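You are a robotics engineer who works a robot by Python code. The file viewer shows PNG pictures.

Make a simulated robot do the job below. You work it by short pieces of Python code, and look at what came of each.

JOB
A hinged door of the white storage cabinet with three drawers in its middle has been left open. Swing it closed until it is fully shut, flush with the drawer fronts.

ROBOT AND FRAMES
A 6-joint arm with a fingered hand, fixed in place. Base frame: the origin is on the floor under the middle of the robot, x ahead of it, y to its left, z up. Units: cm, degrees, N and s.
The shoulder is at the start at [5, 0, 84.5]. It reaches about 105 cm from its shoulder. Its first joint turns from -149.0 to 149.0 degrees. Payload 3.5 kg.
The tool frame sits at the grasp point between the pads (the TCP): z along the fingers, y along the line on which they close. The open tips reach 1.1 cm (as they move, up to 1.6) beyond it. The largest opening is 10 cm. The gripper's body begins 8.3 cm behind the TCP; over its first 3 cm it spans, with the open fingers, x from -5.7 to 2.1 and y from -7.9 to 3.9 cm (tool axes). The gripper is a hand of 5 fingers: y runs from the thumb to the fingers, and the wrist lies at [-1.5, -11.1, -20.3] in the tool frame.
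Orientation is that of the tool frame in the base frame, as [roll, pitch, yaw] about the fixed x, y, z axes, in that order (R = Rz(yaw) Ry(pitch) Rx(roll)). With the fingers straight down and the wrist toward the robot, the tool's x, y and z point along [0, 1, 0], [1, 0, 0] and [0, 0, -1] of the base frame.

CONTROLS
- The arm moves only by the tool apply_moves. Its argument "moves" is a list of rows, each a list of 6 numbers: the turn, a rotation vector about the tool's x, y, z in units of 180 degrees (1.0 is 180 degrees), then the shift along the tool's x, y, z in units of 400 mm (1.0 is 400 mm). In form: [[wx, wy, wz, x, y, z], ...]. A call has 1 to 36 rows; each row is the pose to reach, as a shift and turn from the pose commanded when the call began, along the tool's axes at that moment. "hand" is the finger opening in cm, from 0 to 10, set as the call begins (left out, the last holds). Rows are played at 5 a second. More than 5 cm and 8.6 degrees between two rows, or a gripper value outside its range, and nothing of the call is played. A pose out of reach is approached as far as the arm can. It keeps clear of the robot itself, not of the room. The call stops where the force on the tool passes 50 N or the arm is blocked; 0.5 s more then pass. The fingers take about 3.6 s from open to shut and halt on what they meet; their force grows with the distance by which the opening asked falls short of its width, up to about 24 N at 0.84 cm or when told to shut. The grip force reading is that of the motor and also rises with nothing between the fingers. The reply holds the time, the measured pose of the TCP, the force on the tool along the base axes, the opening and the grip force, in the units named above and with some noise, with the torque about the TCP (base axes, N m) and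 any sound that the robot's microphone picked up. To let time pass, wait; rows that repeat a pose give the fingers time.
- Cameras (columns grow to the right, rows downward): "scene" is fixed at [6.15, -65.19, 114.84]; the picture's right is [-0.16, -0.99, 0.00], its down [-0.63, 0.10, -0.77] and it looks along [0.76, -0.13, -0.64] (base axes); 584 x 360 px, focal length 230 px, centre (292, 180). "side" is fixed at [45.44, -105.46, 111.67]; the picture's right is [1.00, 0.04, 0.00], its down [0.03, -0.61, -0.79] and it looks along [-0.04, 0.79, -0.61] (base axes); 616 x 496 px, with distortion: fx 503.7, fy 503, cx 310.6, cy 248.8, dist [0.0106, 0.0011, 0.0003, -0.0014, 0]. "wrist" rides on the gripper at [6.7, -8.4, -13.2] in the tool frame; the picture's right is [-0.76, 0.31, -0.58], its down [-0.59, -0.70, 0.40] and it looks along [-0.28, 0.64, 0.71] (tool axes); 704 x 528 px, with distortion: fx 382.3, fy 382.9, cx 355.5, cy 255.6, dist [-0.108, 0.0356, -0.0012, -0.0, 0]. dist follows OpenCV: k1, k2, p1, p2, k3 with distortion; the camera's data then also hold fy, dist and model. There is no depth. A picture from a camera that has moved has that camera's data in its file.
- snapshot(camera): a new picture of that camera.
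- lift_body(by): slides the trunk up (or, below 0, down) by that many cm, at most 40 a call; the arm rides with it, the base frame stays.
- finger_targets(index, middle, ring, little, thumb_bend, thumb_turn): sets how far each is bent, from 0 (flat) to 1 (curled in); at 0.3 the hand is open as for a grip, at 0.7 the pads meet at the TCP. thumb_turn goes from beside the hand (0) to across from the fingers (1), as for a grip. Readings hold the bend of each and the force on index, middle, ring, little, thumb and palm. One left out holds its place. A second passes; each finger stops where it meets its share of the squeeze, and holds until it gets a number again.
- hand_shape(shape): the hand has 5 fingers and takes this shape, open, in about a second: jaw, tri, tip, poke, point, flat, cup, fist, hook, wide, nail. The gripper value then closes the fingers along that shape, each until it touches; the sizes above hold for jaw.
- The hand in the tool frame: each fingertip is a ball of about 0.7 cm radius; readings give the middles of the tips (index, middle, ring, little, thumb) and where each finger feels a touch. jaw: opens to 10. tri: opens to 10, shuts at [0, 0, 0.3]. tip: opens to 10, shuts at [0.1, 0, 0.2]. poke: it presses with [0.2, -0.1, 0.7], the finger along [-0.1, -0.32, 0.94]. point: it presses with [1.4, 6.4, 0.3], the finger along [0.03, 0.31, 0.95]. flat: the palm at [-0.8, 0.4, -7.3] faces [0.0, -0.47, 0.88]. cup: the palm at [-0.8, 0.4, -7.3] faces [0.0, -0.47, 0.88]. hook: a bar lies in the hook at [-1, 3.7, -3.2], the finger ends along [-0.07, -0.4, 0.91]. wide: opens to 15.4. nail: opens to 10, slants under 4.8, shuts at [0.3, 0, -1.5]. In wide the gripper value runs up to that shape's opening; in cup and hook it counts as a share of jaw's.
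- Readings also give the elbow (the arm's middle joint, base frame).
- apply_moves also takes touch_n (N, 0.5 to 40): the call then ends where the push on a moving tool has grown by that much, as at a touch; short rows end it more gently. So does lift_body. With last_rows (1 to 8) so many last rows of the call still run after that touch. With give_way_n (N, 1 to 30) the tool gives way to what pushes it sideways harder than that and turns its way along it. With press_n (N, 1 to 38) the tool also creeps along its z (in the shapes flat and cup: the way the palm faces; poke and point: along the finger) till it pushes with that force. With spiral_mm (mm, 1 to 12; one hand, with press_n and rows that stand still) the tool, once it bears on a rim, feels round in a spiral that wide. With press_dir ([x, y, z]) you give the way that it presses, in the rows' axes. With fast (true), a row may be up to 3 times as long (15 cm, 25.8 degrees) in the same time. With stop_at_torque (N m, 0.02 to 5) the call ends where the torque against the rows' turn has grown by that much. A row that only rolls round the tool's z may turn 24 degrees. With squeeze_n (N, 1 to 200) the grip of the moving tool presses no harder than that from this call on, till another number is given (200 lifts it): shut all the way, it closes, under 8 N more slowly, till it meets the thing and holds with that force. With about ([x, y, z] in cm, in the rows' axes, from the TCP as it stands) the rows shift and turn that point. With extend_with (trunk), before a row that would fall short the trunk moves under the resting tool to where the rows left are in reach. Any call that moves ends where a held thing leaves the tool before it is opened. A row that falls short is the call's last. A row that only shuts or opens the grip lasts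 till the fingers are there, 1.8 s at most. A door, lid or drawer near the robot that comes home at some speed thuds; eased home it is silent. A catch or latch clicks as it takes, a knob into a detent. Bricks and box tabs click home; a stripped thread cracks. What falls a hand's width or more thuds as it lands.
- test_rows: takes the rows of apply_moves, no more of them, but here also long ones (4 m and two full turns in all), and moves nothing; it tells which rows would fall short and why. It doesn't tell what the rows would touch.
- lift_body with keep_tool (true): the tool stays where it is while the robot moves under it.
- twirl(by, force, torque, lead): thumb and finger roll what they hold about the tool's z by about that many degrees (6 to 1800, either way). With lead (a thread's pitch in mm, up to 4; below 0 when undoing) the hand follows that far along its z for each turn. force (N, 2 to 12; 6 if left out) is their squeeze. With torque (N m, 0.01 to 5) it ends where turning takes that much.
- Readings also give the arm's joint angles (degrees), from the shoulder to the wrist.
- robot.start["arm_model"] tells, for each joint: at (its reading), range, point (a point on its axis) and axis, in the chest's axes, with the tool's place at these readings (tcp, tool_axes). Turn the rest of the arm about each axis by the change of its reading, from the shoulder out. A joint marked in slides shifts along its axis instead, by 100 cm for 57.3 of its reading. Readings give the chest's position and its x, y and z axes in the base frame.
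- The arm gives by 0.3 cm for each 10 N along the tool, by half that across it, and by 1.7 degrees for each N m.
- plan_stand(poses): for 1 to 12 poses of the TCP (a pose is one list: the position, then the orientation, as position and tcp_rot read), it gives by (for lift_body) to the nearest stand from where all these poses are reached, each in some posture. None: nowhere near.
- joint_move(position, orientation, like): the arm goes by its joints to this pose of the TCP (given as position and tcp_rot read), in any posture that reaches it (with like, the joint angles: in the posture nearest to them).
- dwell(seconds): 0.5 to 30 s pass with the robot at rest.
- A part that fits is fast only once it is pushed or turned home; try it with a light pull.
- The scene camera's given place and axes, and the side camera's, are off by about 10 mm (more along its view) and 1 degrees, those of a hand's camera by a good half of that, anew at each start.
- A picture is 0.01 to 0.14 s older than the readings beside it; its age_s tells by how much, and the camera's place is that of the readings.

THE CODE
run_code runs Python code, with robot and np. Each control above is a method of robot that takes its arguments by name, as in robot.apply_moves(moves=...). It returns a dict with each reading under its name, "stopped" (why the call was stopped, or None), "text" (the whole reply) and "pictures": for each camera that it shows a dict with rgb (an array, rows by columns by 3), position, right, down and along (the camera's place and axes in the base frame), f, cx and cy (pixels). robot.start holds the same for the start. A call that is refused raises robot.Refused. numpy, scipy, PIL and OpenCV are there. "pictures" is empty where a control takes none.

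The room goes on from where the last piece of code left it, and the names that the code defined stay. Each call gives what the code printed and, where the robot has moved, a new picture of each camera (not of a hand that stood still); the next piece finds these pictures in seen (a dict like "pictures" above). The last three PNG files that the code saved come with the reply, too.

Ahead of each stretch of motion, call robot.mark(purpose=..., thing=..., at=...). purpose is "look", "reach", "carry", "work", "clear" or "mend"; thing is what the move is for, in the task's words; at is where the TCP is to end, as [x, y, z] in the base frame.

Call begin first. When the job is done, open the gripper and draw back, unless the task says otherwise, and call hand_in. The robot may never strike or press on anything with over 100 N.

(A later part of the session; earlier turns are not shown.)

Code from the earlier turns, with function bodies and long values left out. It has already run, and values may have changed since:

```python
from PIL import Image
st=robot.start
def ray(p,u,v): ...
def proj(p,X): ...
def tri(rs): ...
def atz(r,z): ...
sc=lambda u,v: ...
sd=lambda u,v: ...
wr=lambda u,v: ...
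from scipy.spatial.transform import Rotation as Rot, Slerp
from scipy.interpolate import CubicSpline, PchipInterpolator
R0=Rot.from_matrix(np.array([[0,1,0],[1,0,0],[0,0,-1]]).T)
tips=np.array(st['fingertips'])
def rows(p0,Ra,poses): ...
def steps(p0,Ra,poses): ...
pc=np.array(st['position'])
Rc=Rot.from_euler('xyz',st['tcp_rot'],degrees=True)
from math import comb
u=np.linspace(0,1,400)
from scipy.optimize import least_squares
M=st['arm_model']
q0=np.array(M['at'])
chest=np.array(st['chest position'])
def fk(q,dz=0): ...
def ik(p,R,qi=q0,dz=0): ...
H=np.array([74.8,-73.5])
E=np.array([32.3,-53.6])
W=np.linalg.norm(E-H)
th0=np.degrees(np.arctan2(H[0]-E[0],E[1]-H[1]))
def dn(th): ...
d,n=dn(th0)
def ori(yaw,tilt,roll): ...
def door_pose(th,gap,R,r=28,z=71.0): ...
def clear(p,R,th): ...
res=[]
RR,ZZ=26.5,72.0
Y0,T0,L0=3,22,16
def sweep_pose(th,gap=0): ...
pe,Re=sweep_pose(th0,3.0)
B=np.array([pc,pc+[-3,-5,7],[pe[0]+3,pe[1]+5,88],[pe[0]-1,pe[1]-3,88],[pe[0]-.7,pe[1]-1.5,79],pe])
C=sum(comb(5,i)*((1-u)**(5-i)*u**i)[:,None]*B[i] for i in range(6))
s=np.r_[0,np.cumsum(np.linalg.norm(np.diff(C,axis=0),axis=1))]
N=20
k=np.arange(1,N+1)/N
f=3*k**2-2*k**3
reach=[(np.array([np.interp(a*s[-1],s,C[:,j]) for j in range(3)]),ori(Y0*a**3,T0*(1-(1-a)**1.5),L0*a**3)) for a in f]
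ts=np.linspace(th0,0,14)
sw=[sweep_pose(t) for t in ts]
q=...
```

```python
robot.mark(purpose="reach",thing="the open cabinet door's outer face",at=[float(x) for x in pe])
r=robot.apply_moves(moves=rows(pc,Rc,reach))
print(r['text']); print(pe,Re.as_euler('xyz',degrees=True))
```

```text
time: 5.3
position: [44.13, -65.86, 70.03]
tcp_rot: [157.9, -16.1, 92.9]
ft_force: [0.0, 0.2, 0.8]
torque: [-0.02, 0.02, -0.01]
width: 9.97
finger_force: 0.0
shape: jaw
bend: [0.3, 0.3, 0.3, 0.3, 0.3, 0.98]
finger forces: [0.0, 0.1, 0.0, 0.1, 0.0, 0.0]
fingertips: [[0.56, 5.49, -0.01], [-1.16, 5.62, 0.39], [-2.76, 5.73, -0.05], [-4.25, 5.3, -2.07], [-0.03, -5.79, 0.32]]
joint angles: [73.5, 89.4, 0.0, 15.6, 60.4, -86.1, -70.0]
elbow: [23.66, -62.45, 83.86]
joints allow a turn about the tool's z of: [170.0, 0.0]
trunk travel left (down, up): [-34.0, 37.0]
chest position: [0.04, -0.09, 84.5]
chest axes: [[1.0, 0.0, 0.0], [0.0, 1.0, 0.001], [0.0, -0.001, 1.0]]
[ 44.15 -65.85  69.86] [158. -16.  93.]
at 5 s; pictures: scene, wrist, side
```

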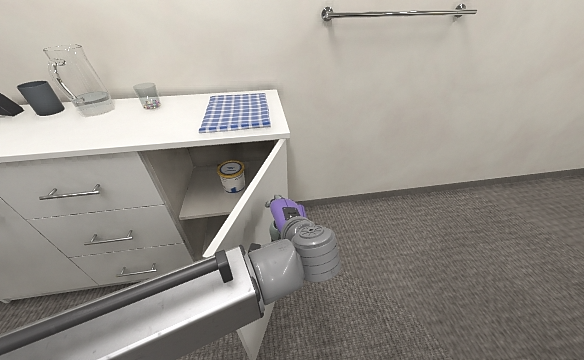

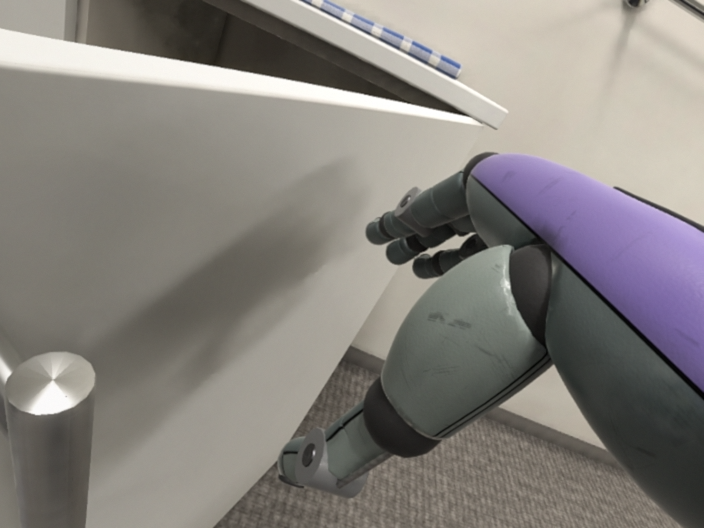

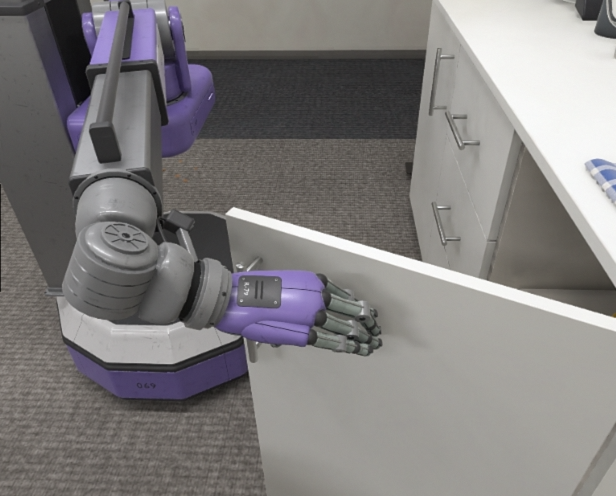

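```python
S1=dict(seen); w1=S1['wrist']; print(w1['position'])
print('handle top',tri([ray(w1,51,382),sd(483,533)]),tri([ray(w1,51,382),sc(497,731)]))
print('hinge top outer',tri([ray(w1,483,125),sc(664,278)]))
print('top corner',tri([ray(w1,507,112),sc(680,254)]))
for z in (76.2,): print([atz(ray(S1['scene'],*x),z) for x in [(137,151.5),(0,163)]])
print([atz(sd(*x),79.0) for x in [(1231,548),(878,0)]], [atz(wr(*x),79.0) for x in [(556,0),(925,340)]])
print([atz(wr(*x),52.0) for x in [(0,160),(271,355)]],[atz(wr(*x),2.8) for x in [(20,512),(204,620)]])
# swing: close the gap, then follow the arc to about 7 degrees
dense=[('g',g) for g in np.linspace(3,0,30,endpoint=False)]+[('t',t) for t in np.linspace(th0,7,300)]
D=[sweep_pose(th0,v) if k=='g' else sweep_pose(v) for k,v in dense]
s=np.r_[0,np.cumsum(np.linalg.norm(np.diff([x[0] for x in D],axis=0),axis=1))]
v=np.interp(np.arange(36),[0,2,7,14,26,35],[.3,.55,.55,1.0,1.0,.25]); cs=np.cumsum(v)/v.sum()*s[-1]
swing=[D[int(np.argmin(abs(s-a)))] for a in cs]
print(s[-1],steps(pe,Re,swing),swing[-1][0])
Image.fromarray(S1['side']['rgb']).crop((130,170,420,390)).resize((1160,880),Image.LANCZOS).save('a.png')
```

```text
[ 31.13 -62.69  80.51]
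handle top (array([ 35.1 , -59.31,  73.18]), [0.01, 0.01]) (array([ 34.32, -59.8 ,  73.7 ]), [0.47, 0.47])
hinge top outer (array([ 70.59, -73.32,  77.81]), [0.6, 0.6])
top corner (array([ 70.46, -74.64,  79.9 ]), [0.57, 0.57])
[array([ 73.24, -27.96,  76.2 ]), array([73.18,  8.79, 76.2 ])]
[array([ 74.11, -65.78,  79.  ]), array([76.2 , 59.62, 79.  ])] [array([ 73.98, -32.4 ,  79.  ]), array([ 74.22, -48.49,  79.  ])]
[array([ 74.8 , -11.16,  52.  ]), array([ 74.94, -26.94,  52.  ])] [array([74.14, -7.51,  2.8 ]), array([ 74.82, -27.15,   2.8 ])]
29.74953154948333 (np.float64(1.15199589464411), np.float64(1.4466943240594738)) [ 66.61 -48.14  67.39]
at 5 s; pictures: a.png
```

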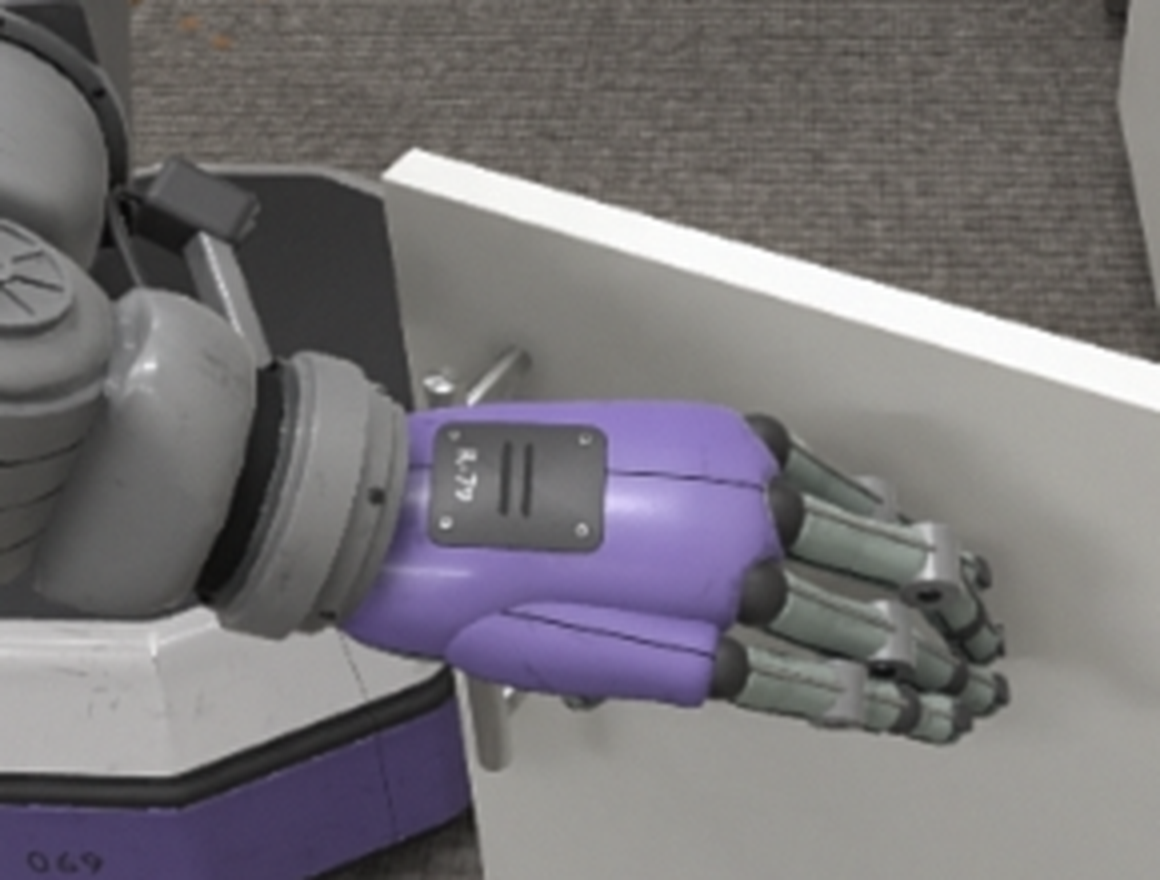

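```python
robot.mark(purpose="work",thing="swing the cabinet door closed",at=[float(x) for x in sweep_pose(0)[0]])
r=robot.apply_moves(moves=rows(pe,Re,swing))
print(r['text']); pcur,Rcur=swing[-1]
```

```text
time: 12.9
position: [66.45, -48.2, 67.48]
tcp_rot: [137.4, -0.5, 94.3]
ft_force: [0.4, 0.0, 0.0]
torque: [0.04, -0.01, -0.01]
width: 9.98
finger_force: 0.1
shape: jaw
bend: [0.3, 0.3, 0.3, 0.3, 0.28, 0.98]
finger forces: [0.0, 0.0, 0.0, 0.1, 0.1, 0.0]
fingertips: [[0.54, 5.6, 0.03], [-1.16, 5.62, 0.39], [-2.76, 5.73, -0.05], [-4.25, 5.3, -2.07], [-0.03, -5.79, 0.32]]
joint angles: [52.2, 81.7, 0.0, 10.0, 83.0, -55.8, -92.7]
elbow: [38.74, -43.46, 76.42]
joints allow a turn about the tool's z of: [50.0, -110.0]
trunk travel left (down, up): [-34.0, 37.0]
chest position: [0.08, -0.05, 84.5]
chest axes: [[1.0, 0.0, -0.0005], [0.0, 1.0, 0.0006], [0.0005, -0.0006, 1.0]]
heard: click
at 13 s; pictures: scene, wrist, side
```

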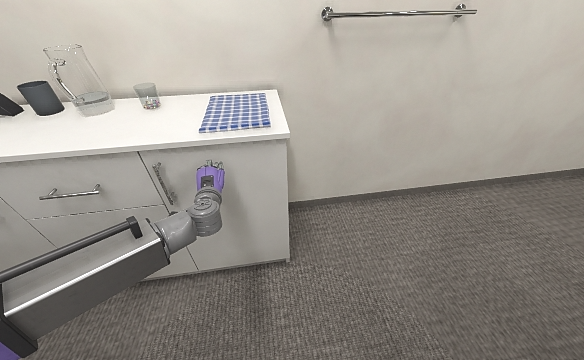

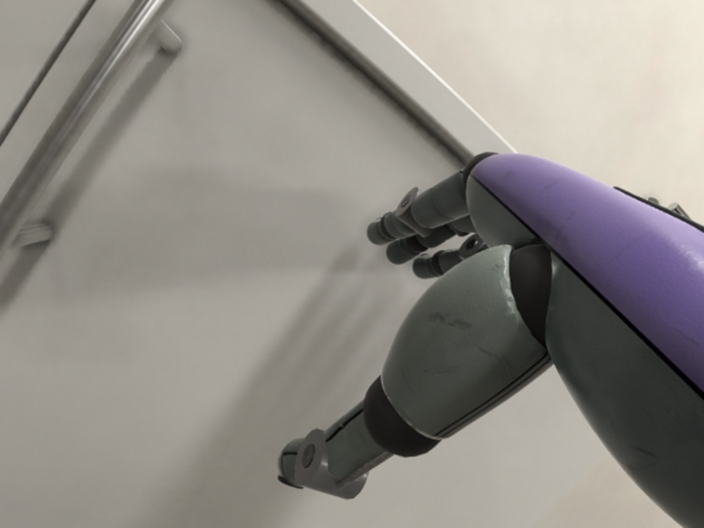

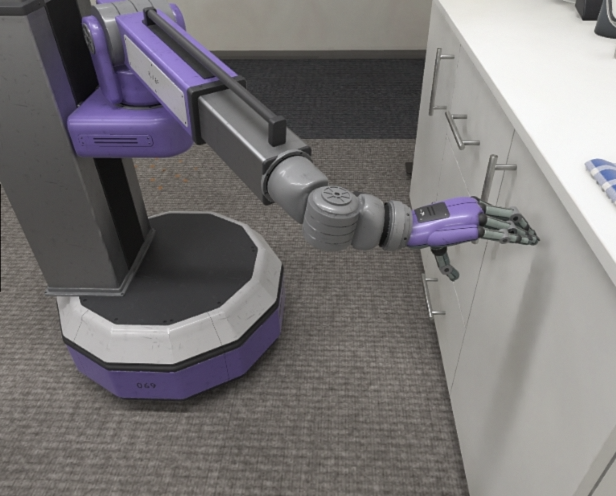

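```python
S2=dict(seen)
a=Image.fromarray(S1['side']['rgb']).crop((420,100,560,420)).resize((560,1280),Image.LANCZOS)
b=Image.fromarray(S2['side']['rgb']).crop((420,100,560,420)).resize((560,1280),Image.LANCZOS)
Image.fromarray(np.hstack([a,b])).save('a.png')
a=Image.fromarray(S1['scene']['rgb']).crop((115,120,300,285)).resize((740,660),Image.LANCZOS)
b=Image.fromarray(S2['scene']['rgb']).crop((115,120,300,285)).resize((1295,1155),Image.LANCZOS)
b.save('b.png')
print('post1',tri([ray(S2['wrist'],172,42),ray(S2['side'],515,167)]))
def atx(r,x):
    o,d=r; return o+d*(x-o[0])/d[0]
for x in (73.5,74,74.5,75,75.5): print(x,atx(ray(S2['wrist'],172,42),x),atx(ray(S2['wrist'],45,230),x))
```

```text
post1 (array([ 75.22, -31.43,  72.48]), [0.02, 0.02])
73.5 [ 73.5  -32.24  72.4 ] [ 73.5  -32.27  59.35]
74 [ 74.   -32.01  72.42] [ 74.   -32.04  59.08]
74.5 [ 74.5  -31.77  72.44] [ 74.5  -31.81  58.81]
75 [ 75.   -31.54  72.46] [ 75.   -31.58  58.54]
75.5 [ 75.5  -31.31  72.48] [ 75.5  -31.34  58.27]
at 13 s; pictures: a.png, b.png
```

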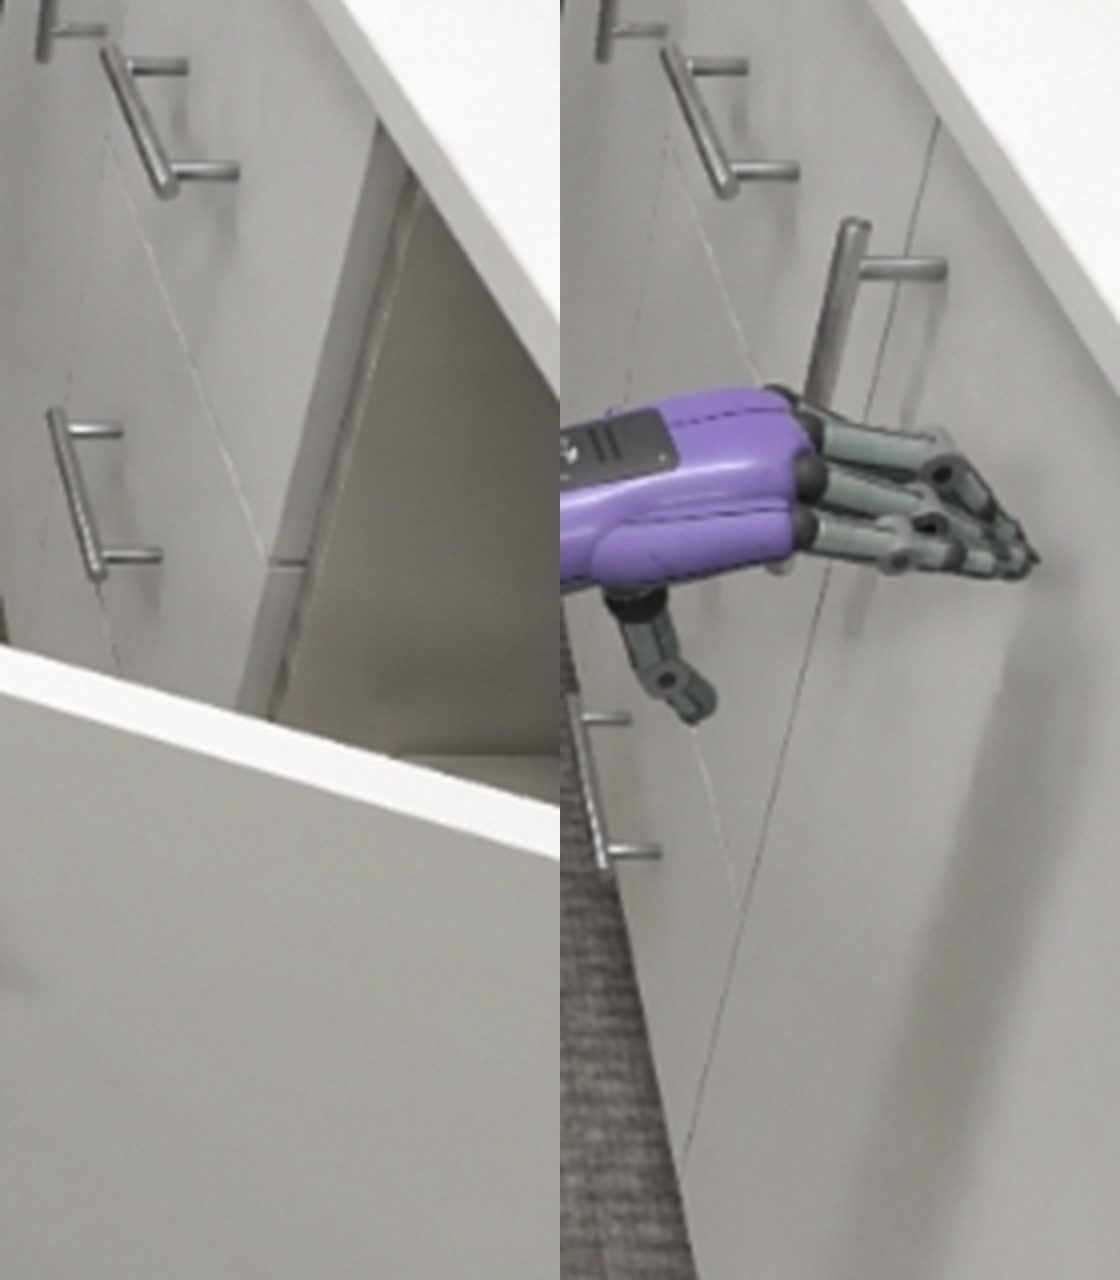

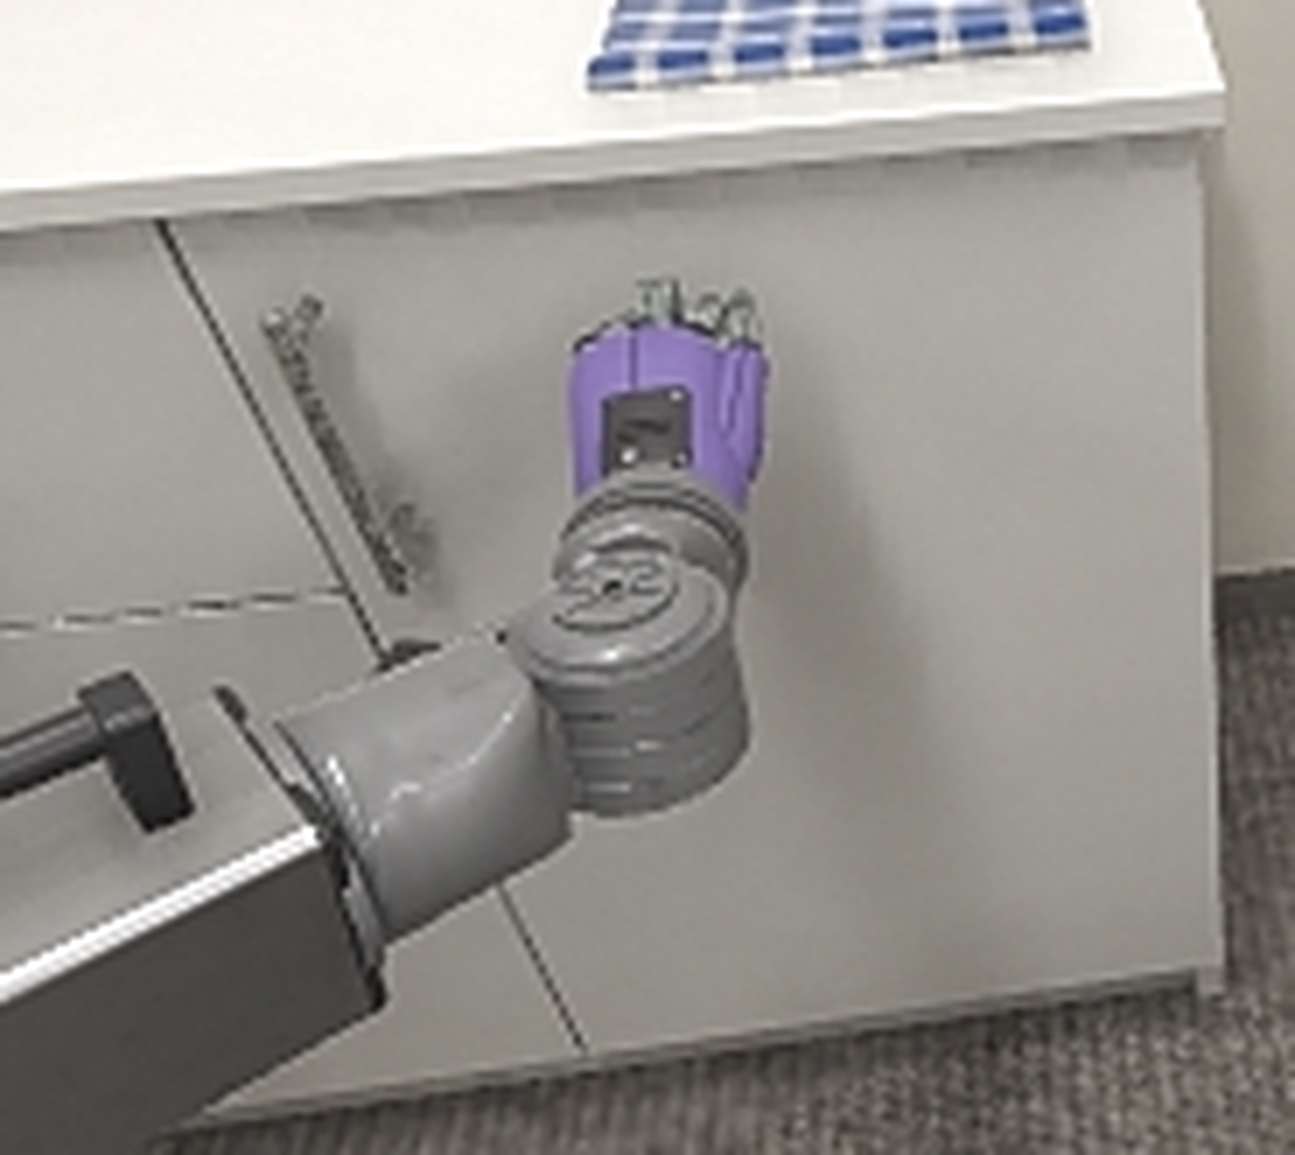

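```python
N=8; k=np.arange(1,N+1)/N; f=3*k**2-2*k**3
back=[(pcur+a*np.array([-12,-1,3.]),Rcur) for a in f]
mv=rows(pcur,Rcur,back)
t=robot.test_rows(moves=mv)['text']; print(t)
if t.startswith('every row'):
    robot.mark(purpose="clear",thing="the shut cabinet door",at=[float(x) for x in back[-1][0]])
    r=robot.apply_moves(moves=mv); print(r['text'])
```

```text
every row is in reach
fingertips at the last pose, as now bent (base frame): [[58.6, -48.2, 74.2], [59.0, -49.9, 74.0], [58.9, -51.6, 74.3], [57.3, -53.2, 75.5], [50.5, -49.3, 66.3]]
time: 15.2
position: [54.5, -49.15, 70.57]
tcp_rot: [137.4, -0.5, 94.3]
ft_force: [-0.2, -0.3, -0.4]
torque: [0.02, 0.02, 0.02]
width: 9.98
finger_force: 0.1
shape: jaw
bend: [0.3, 0.3, 0.3, 0.3, 0.28, 0.98]
finger forces: [0.0, 0.0, 0.0, 0.1, 0.0, 0.0]
fingertips: [[0.54, 5.6, 0.03], [-1.16, 5.62, 0.39], [-2.76, 5.73, -0.05], [-4.25, 5.3, -2.07], [-0.03, -5.79, 0.32]]
joint angles: [62.0, 83.8, 0.0, 6.6, 81.4, -65.6, -91.8]
elbow: [28.42, -43.55, 79.53]
joints allow a turn about the tool's z of: [60.0, -100.0]
trunk travel left (down, up): [-34.0, 37.0]
chest position: [0.05, -0.05, 84.5]
chest axes: [[1.0, 0.0, -0.0002], [0.0, 1.0, 0.0006], [0.0002, -0.0006, 1.0]]
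at 15 s; pictures: scene, wrist, side
```

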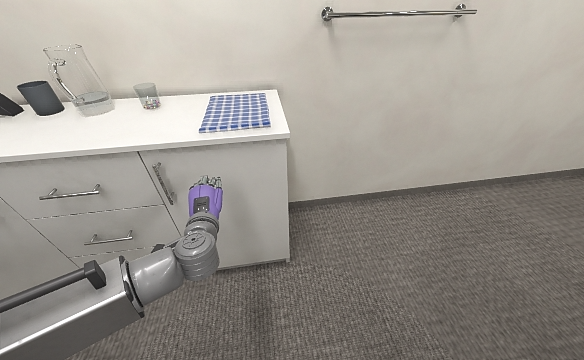

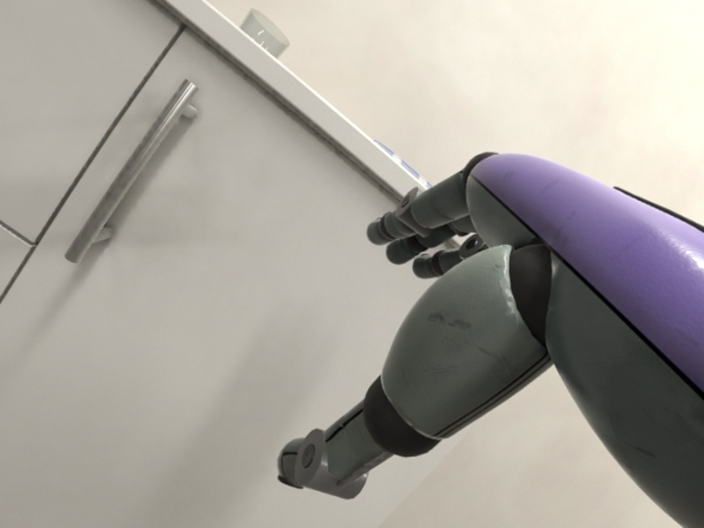

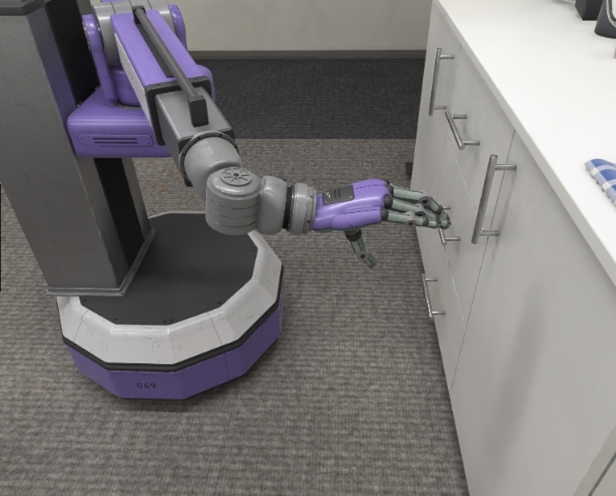

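Request:
hand_in()

```text
Handed in.
```

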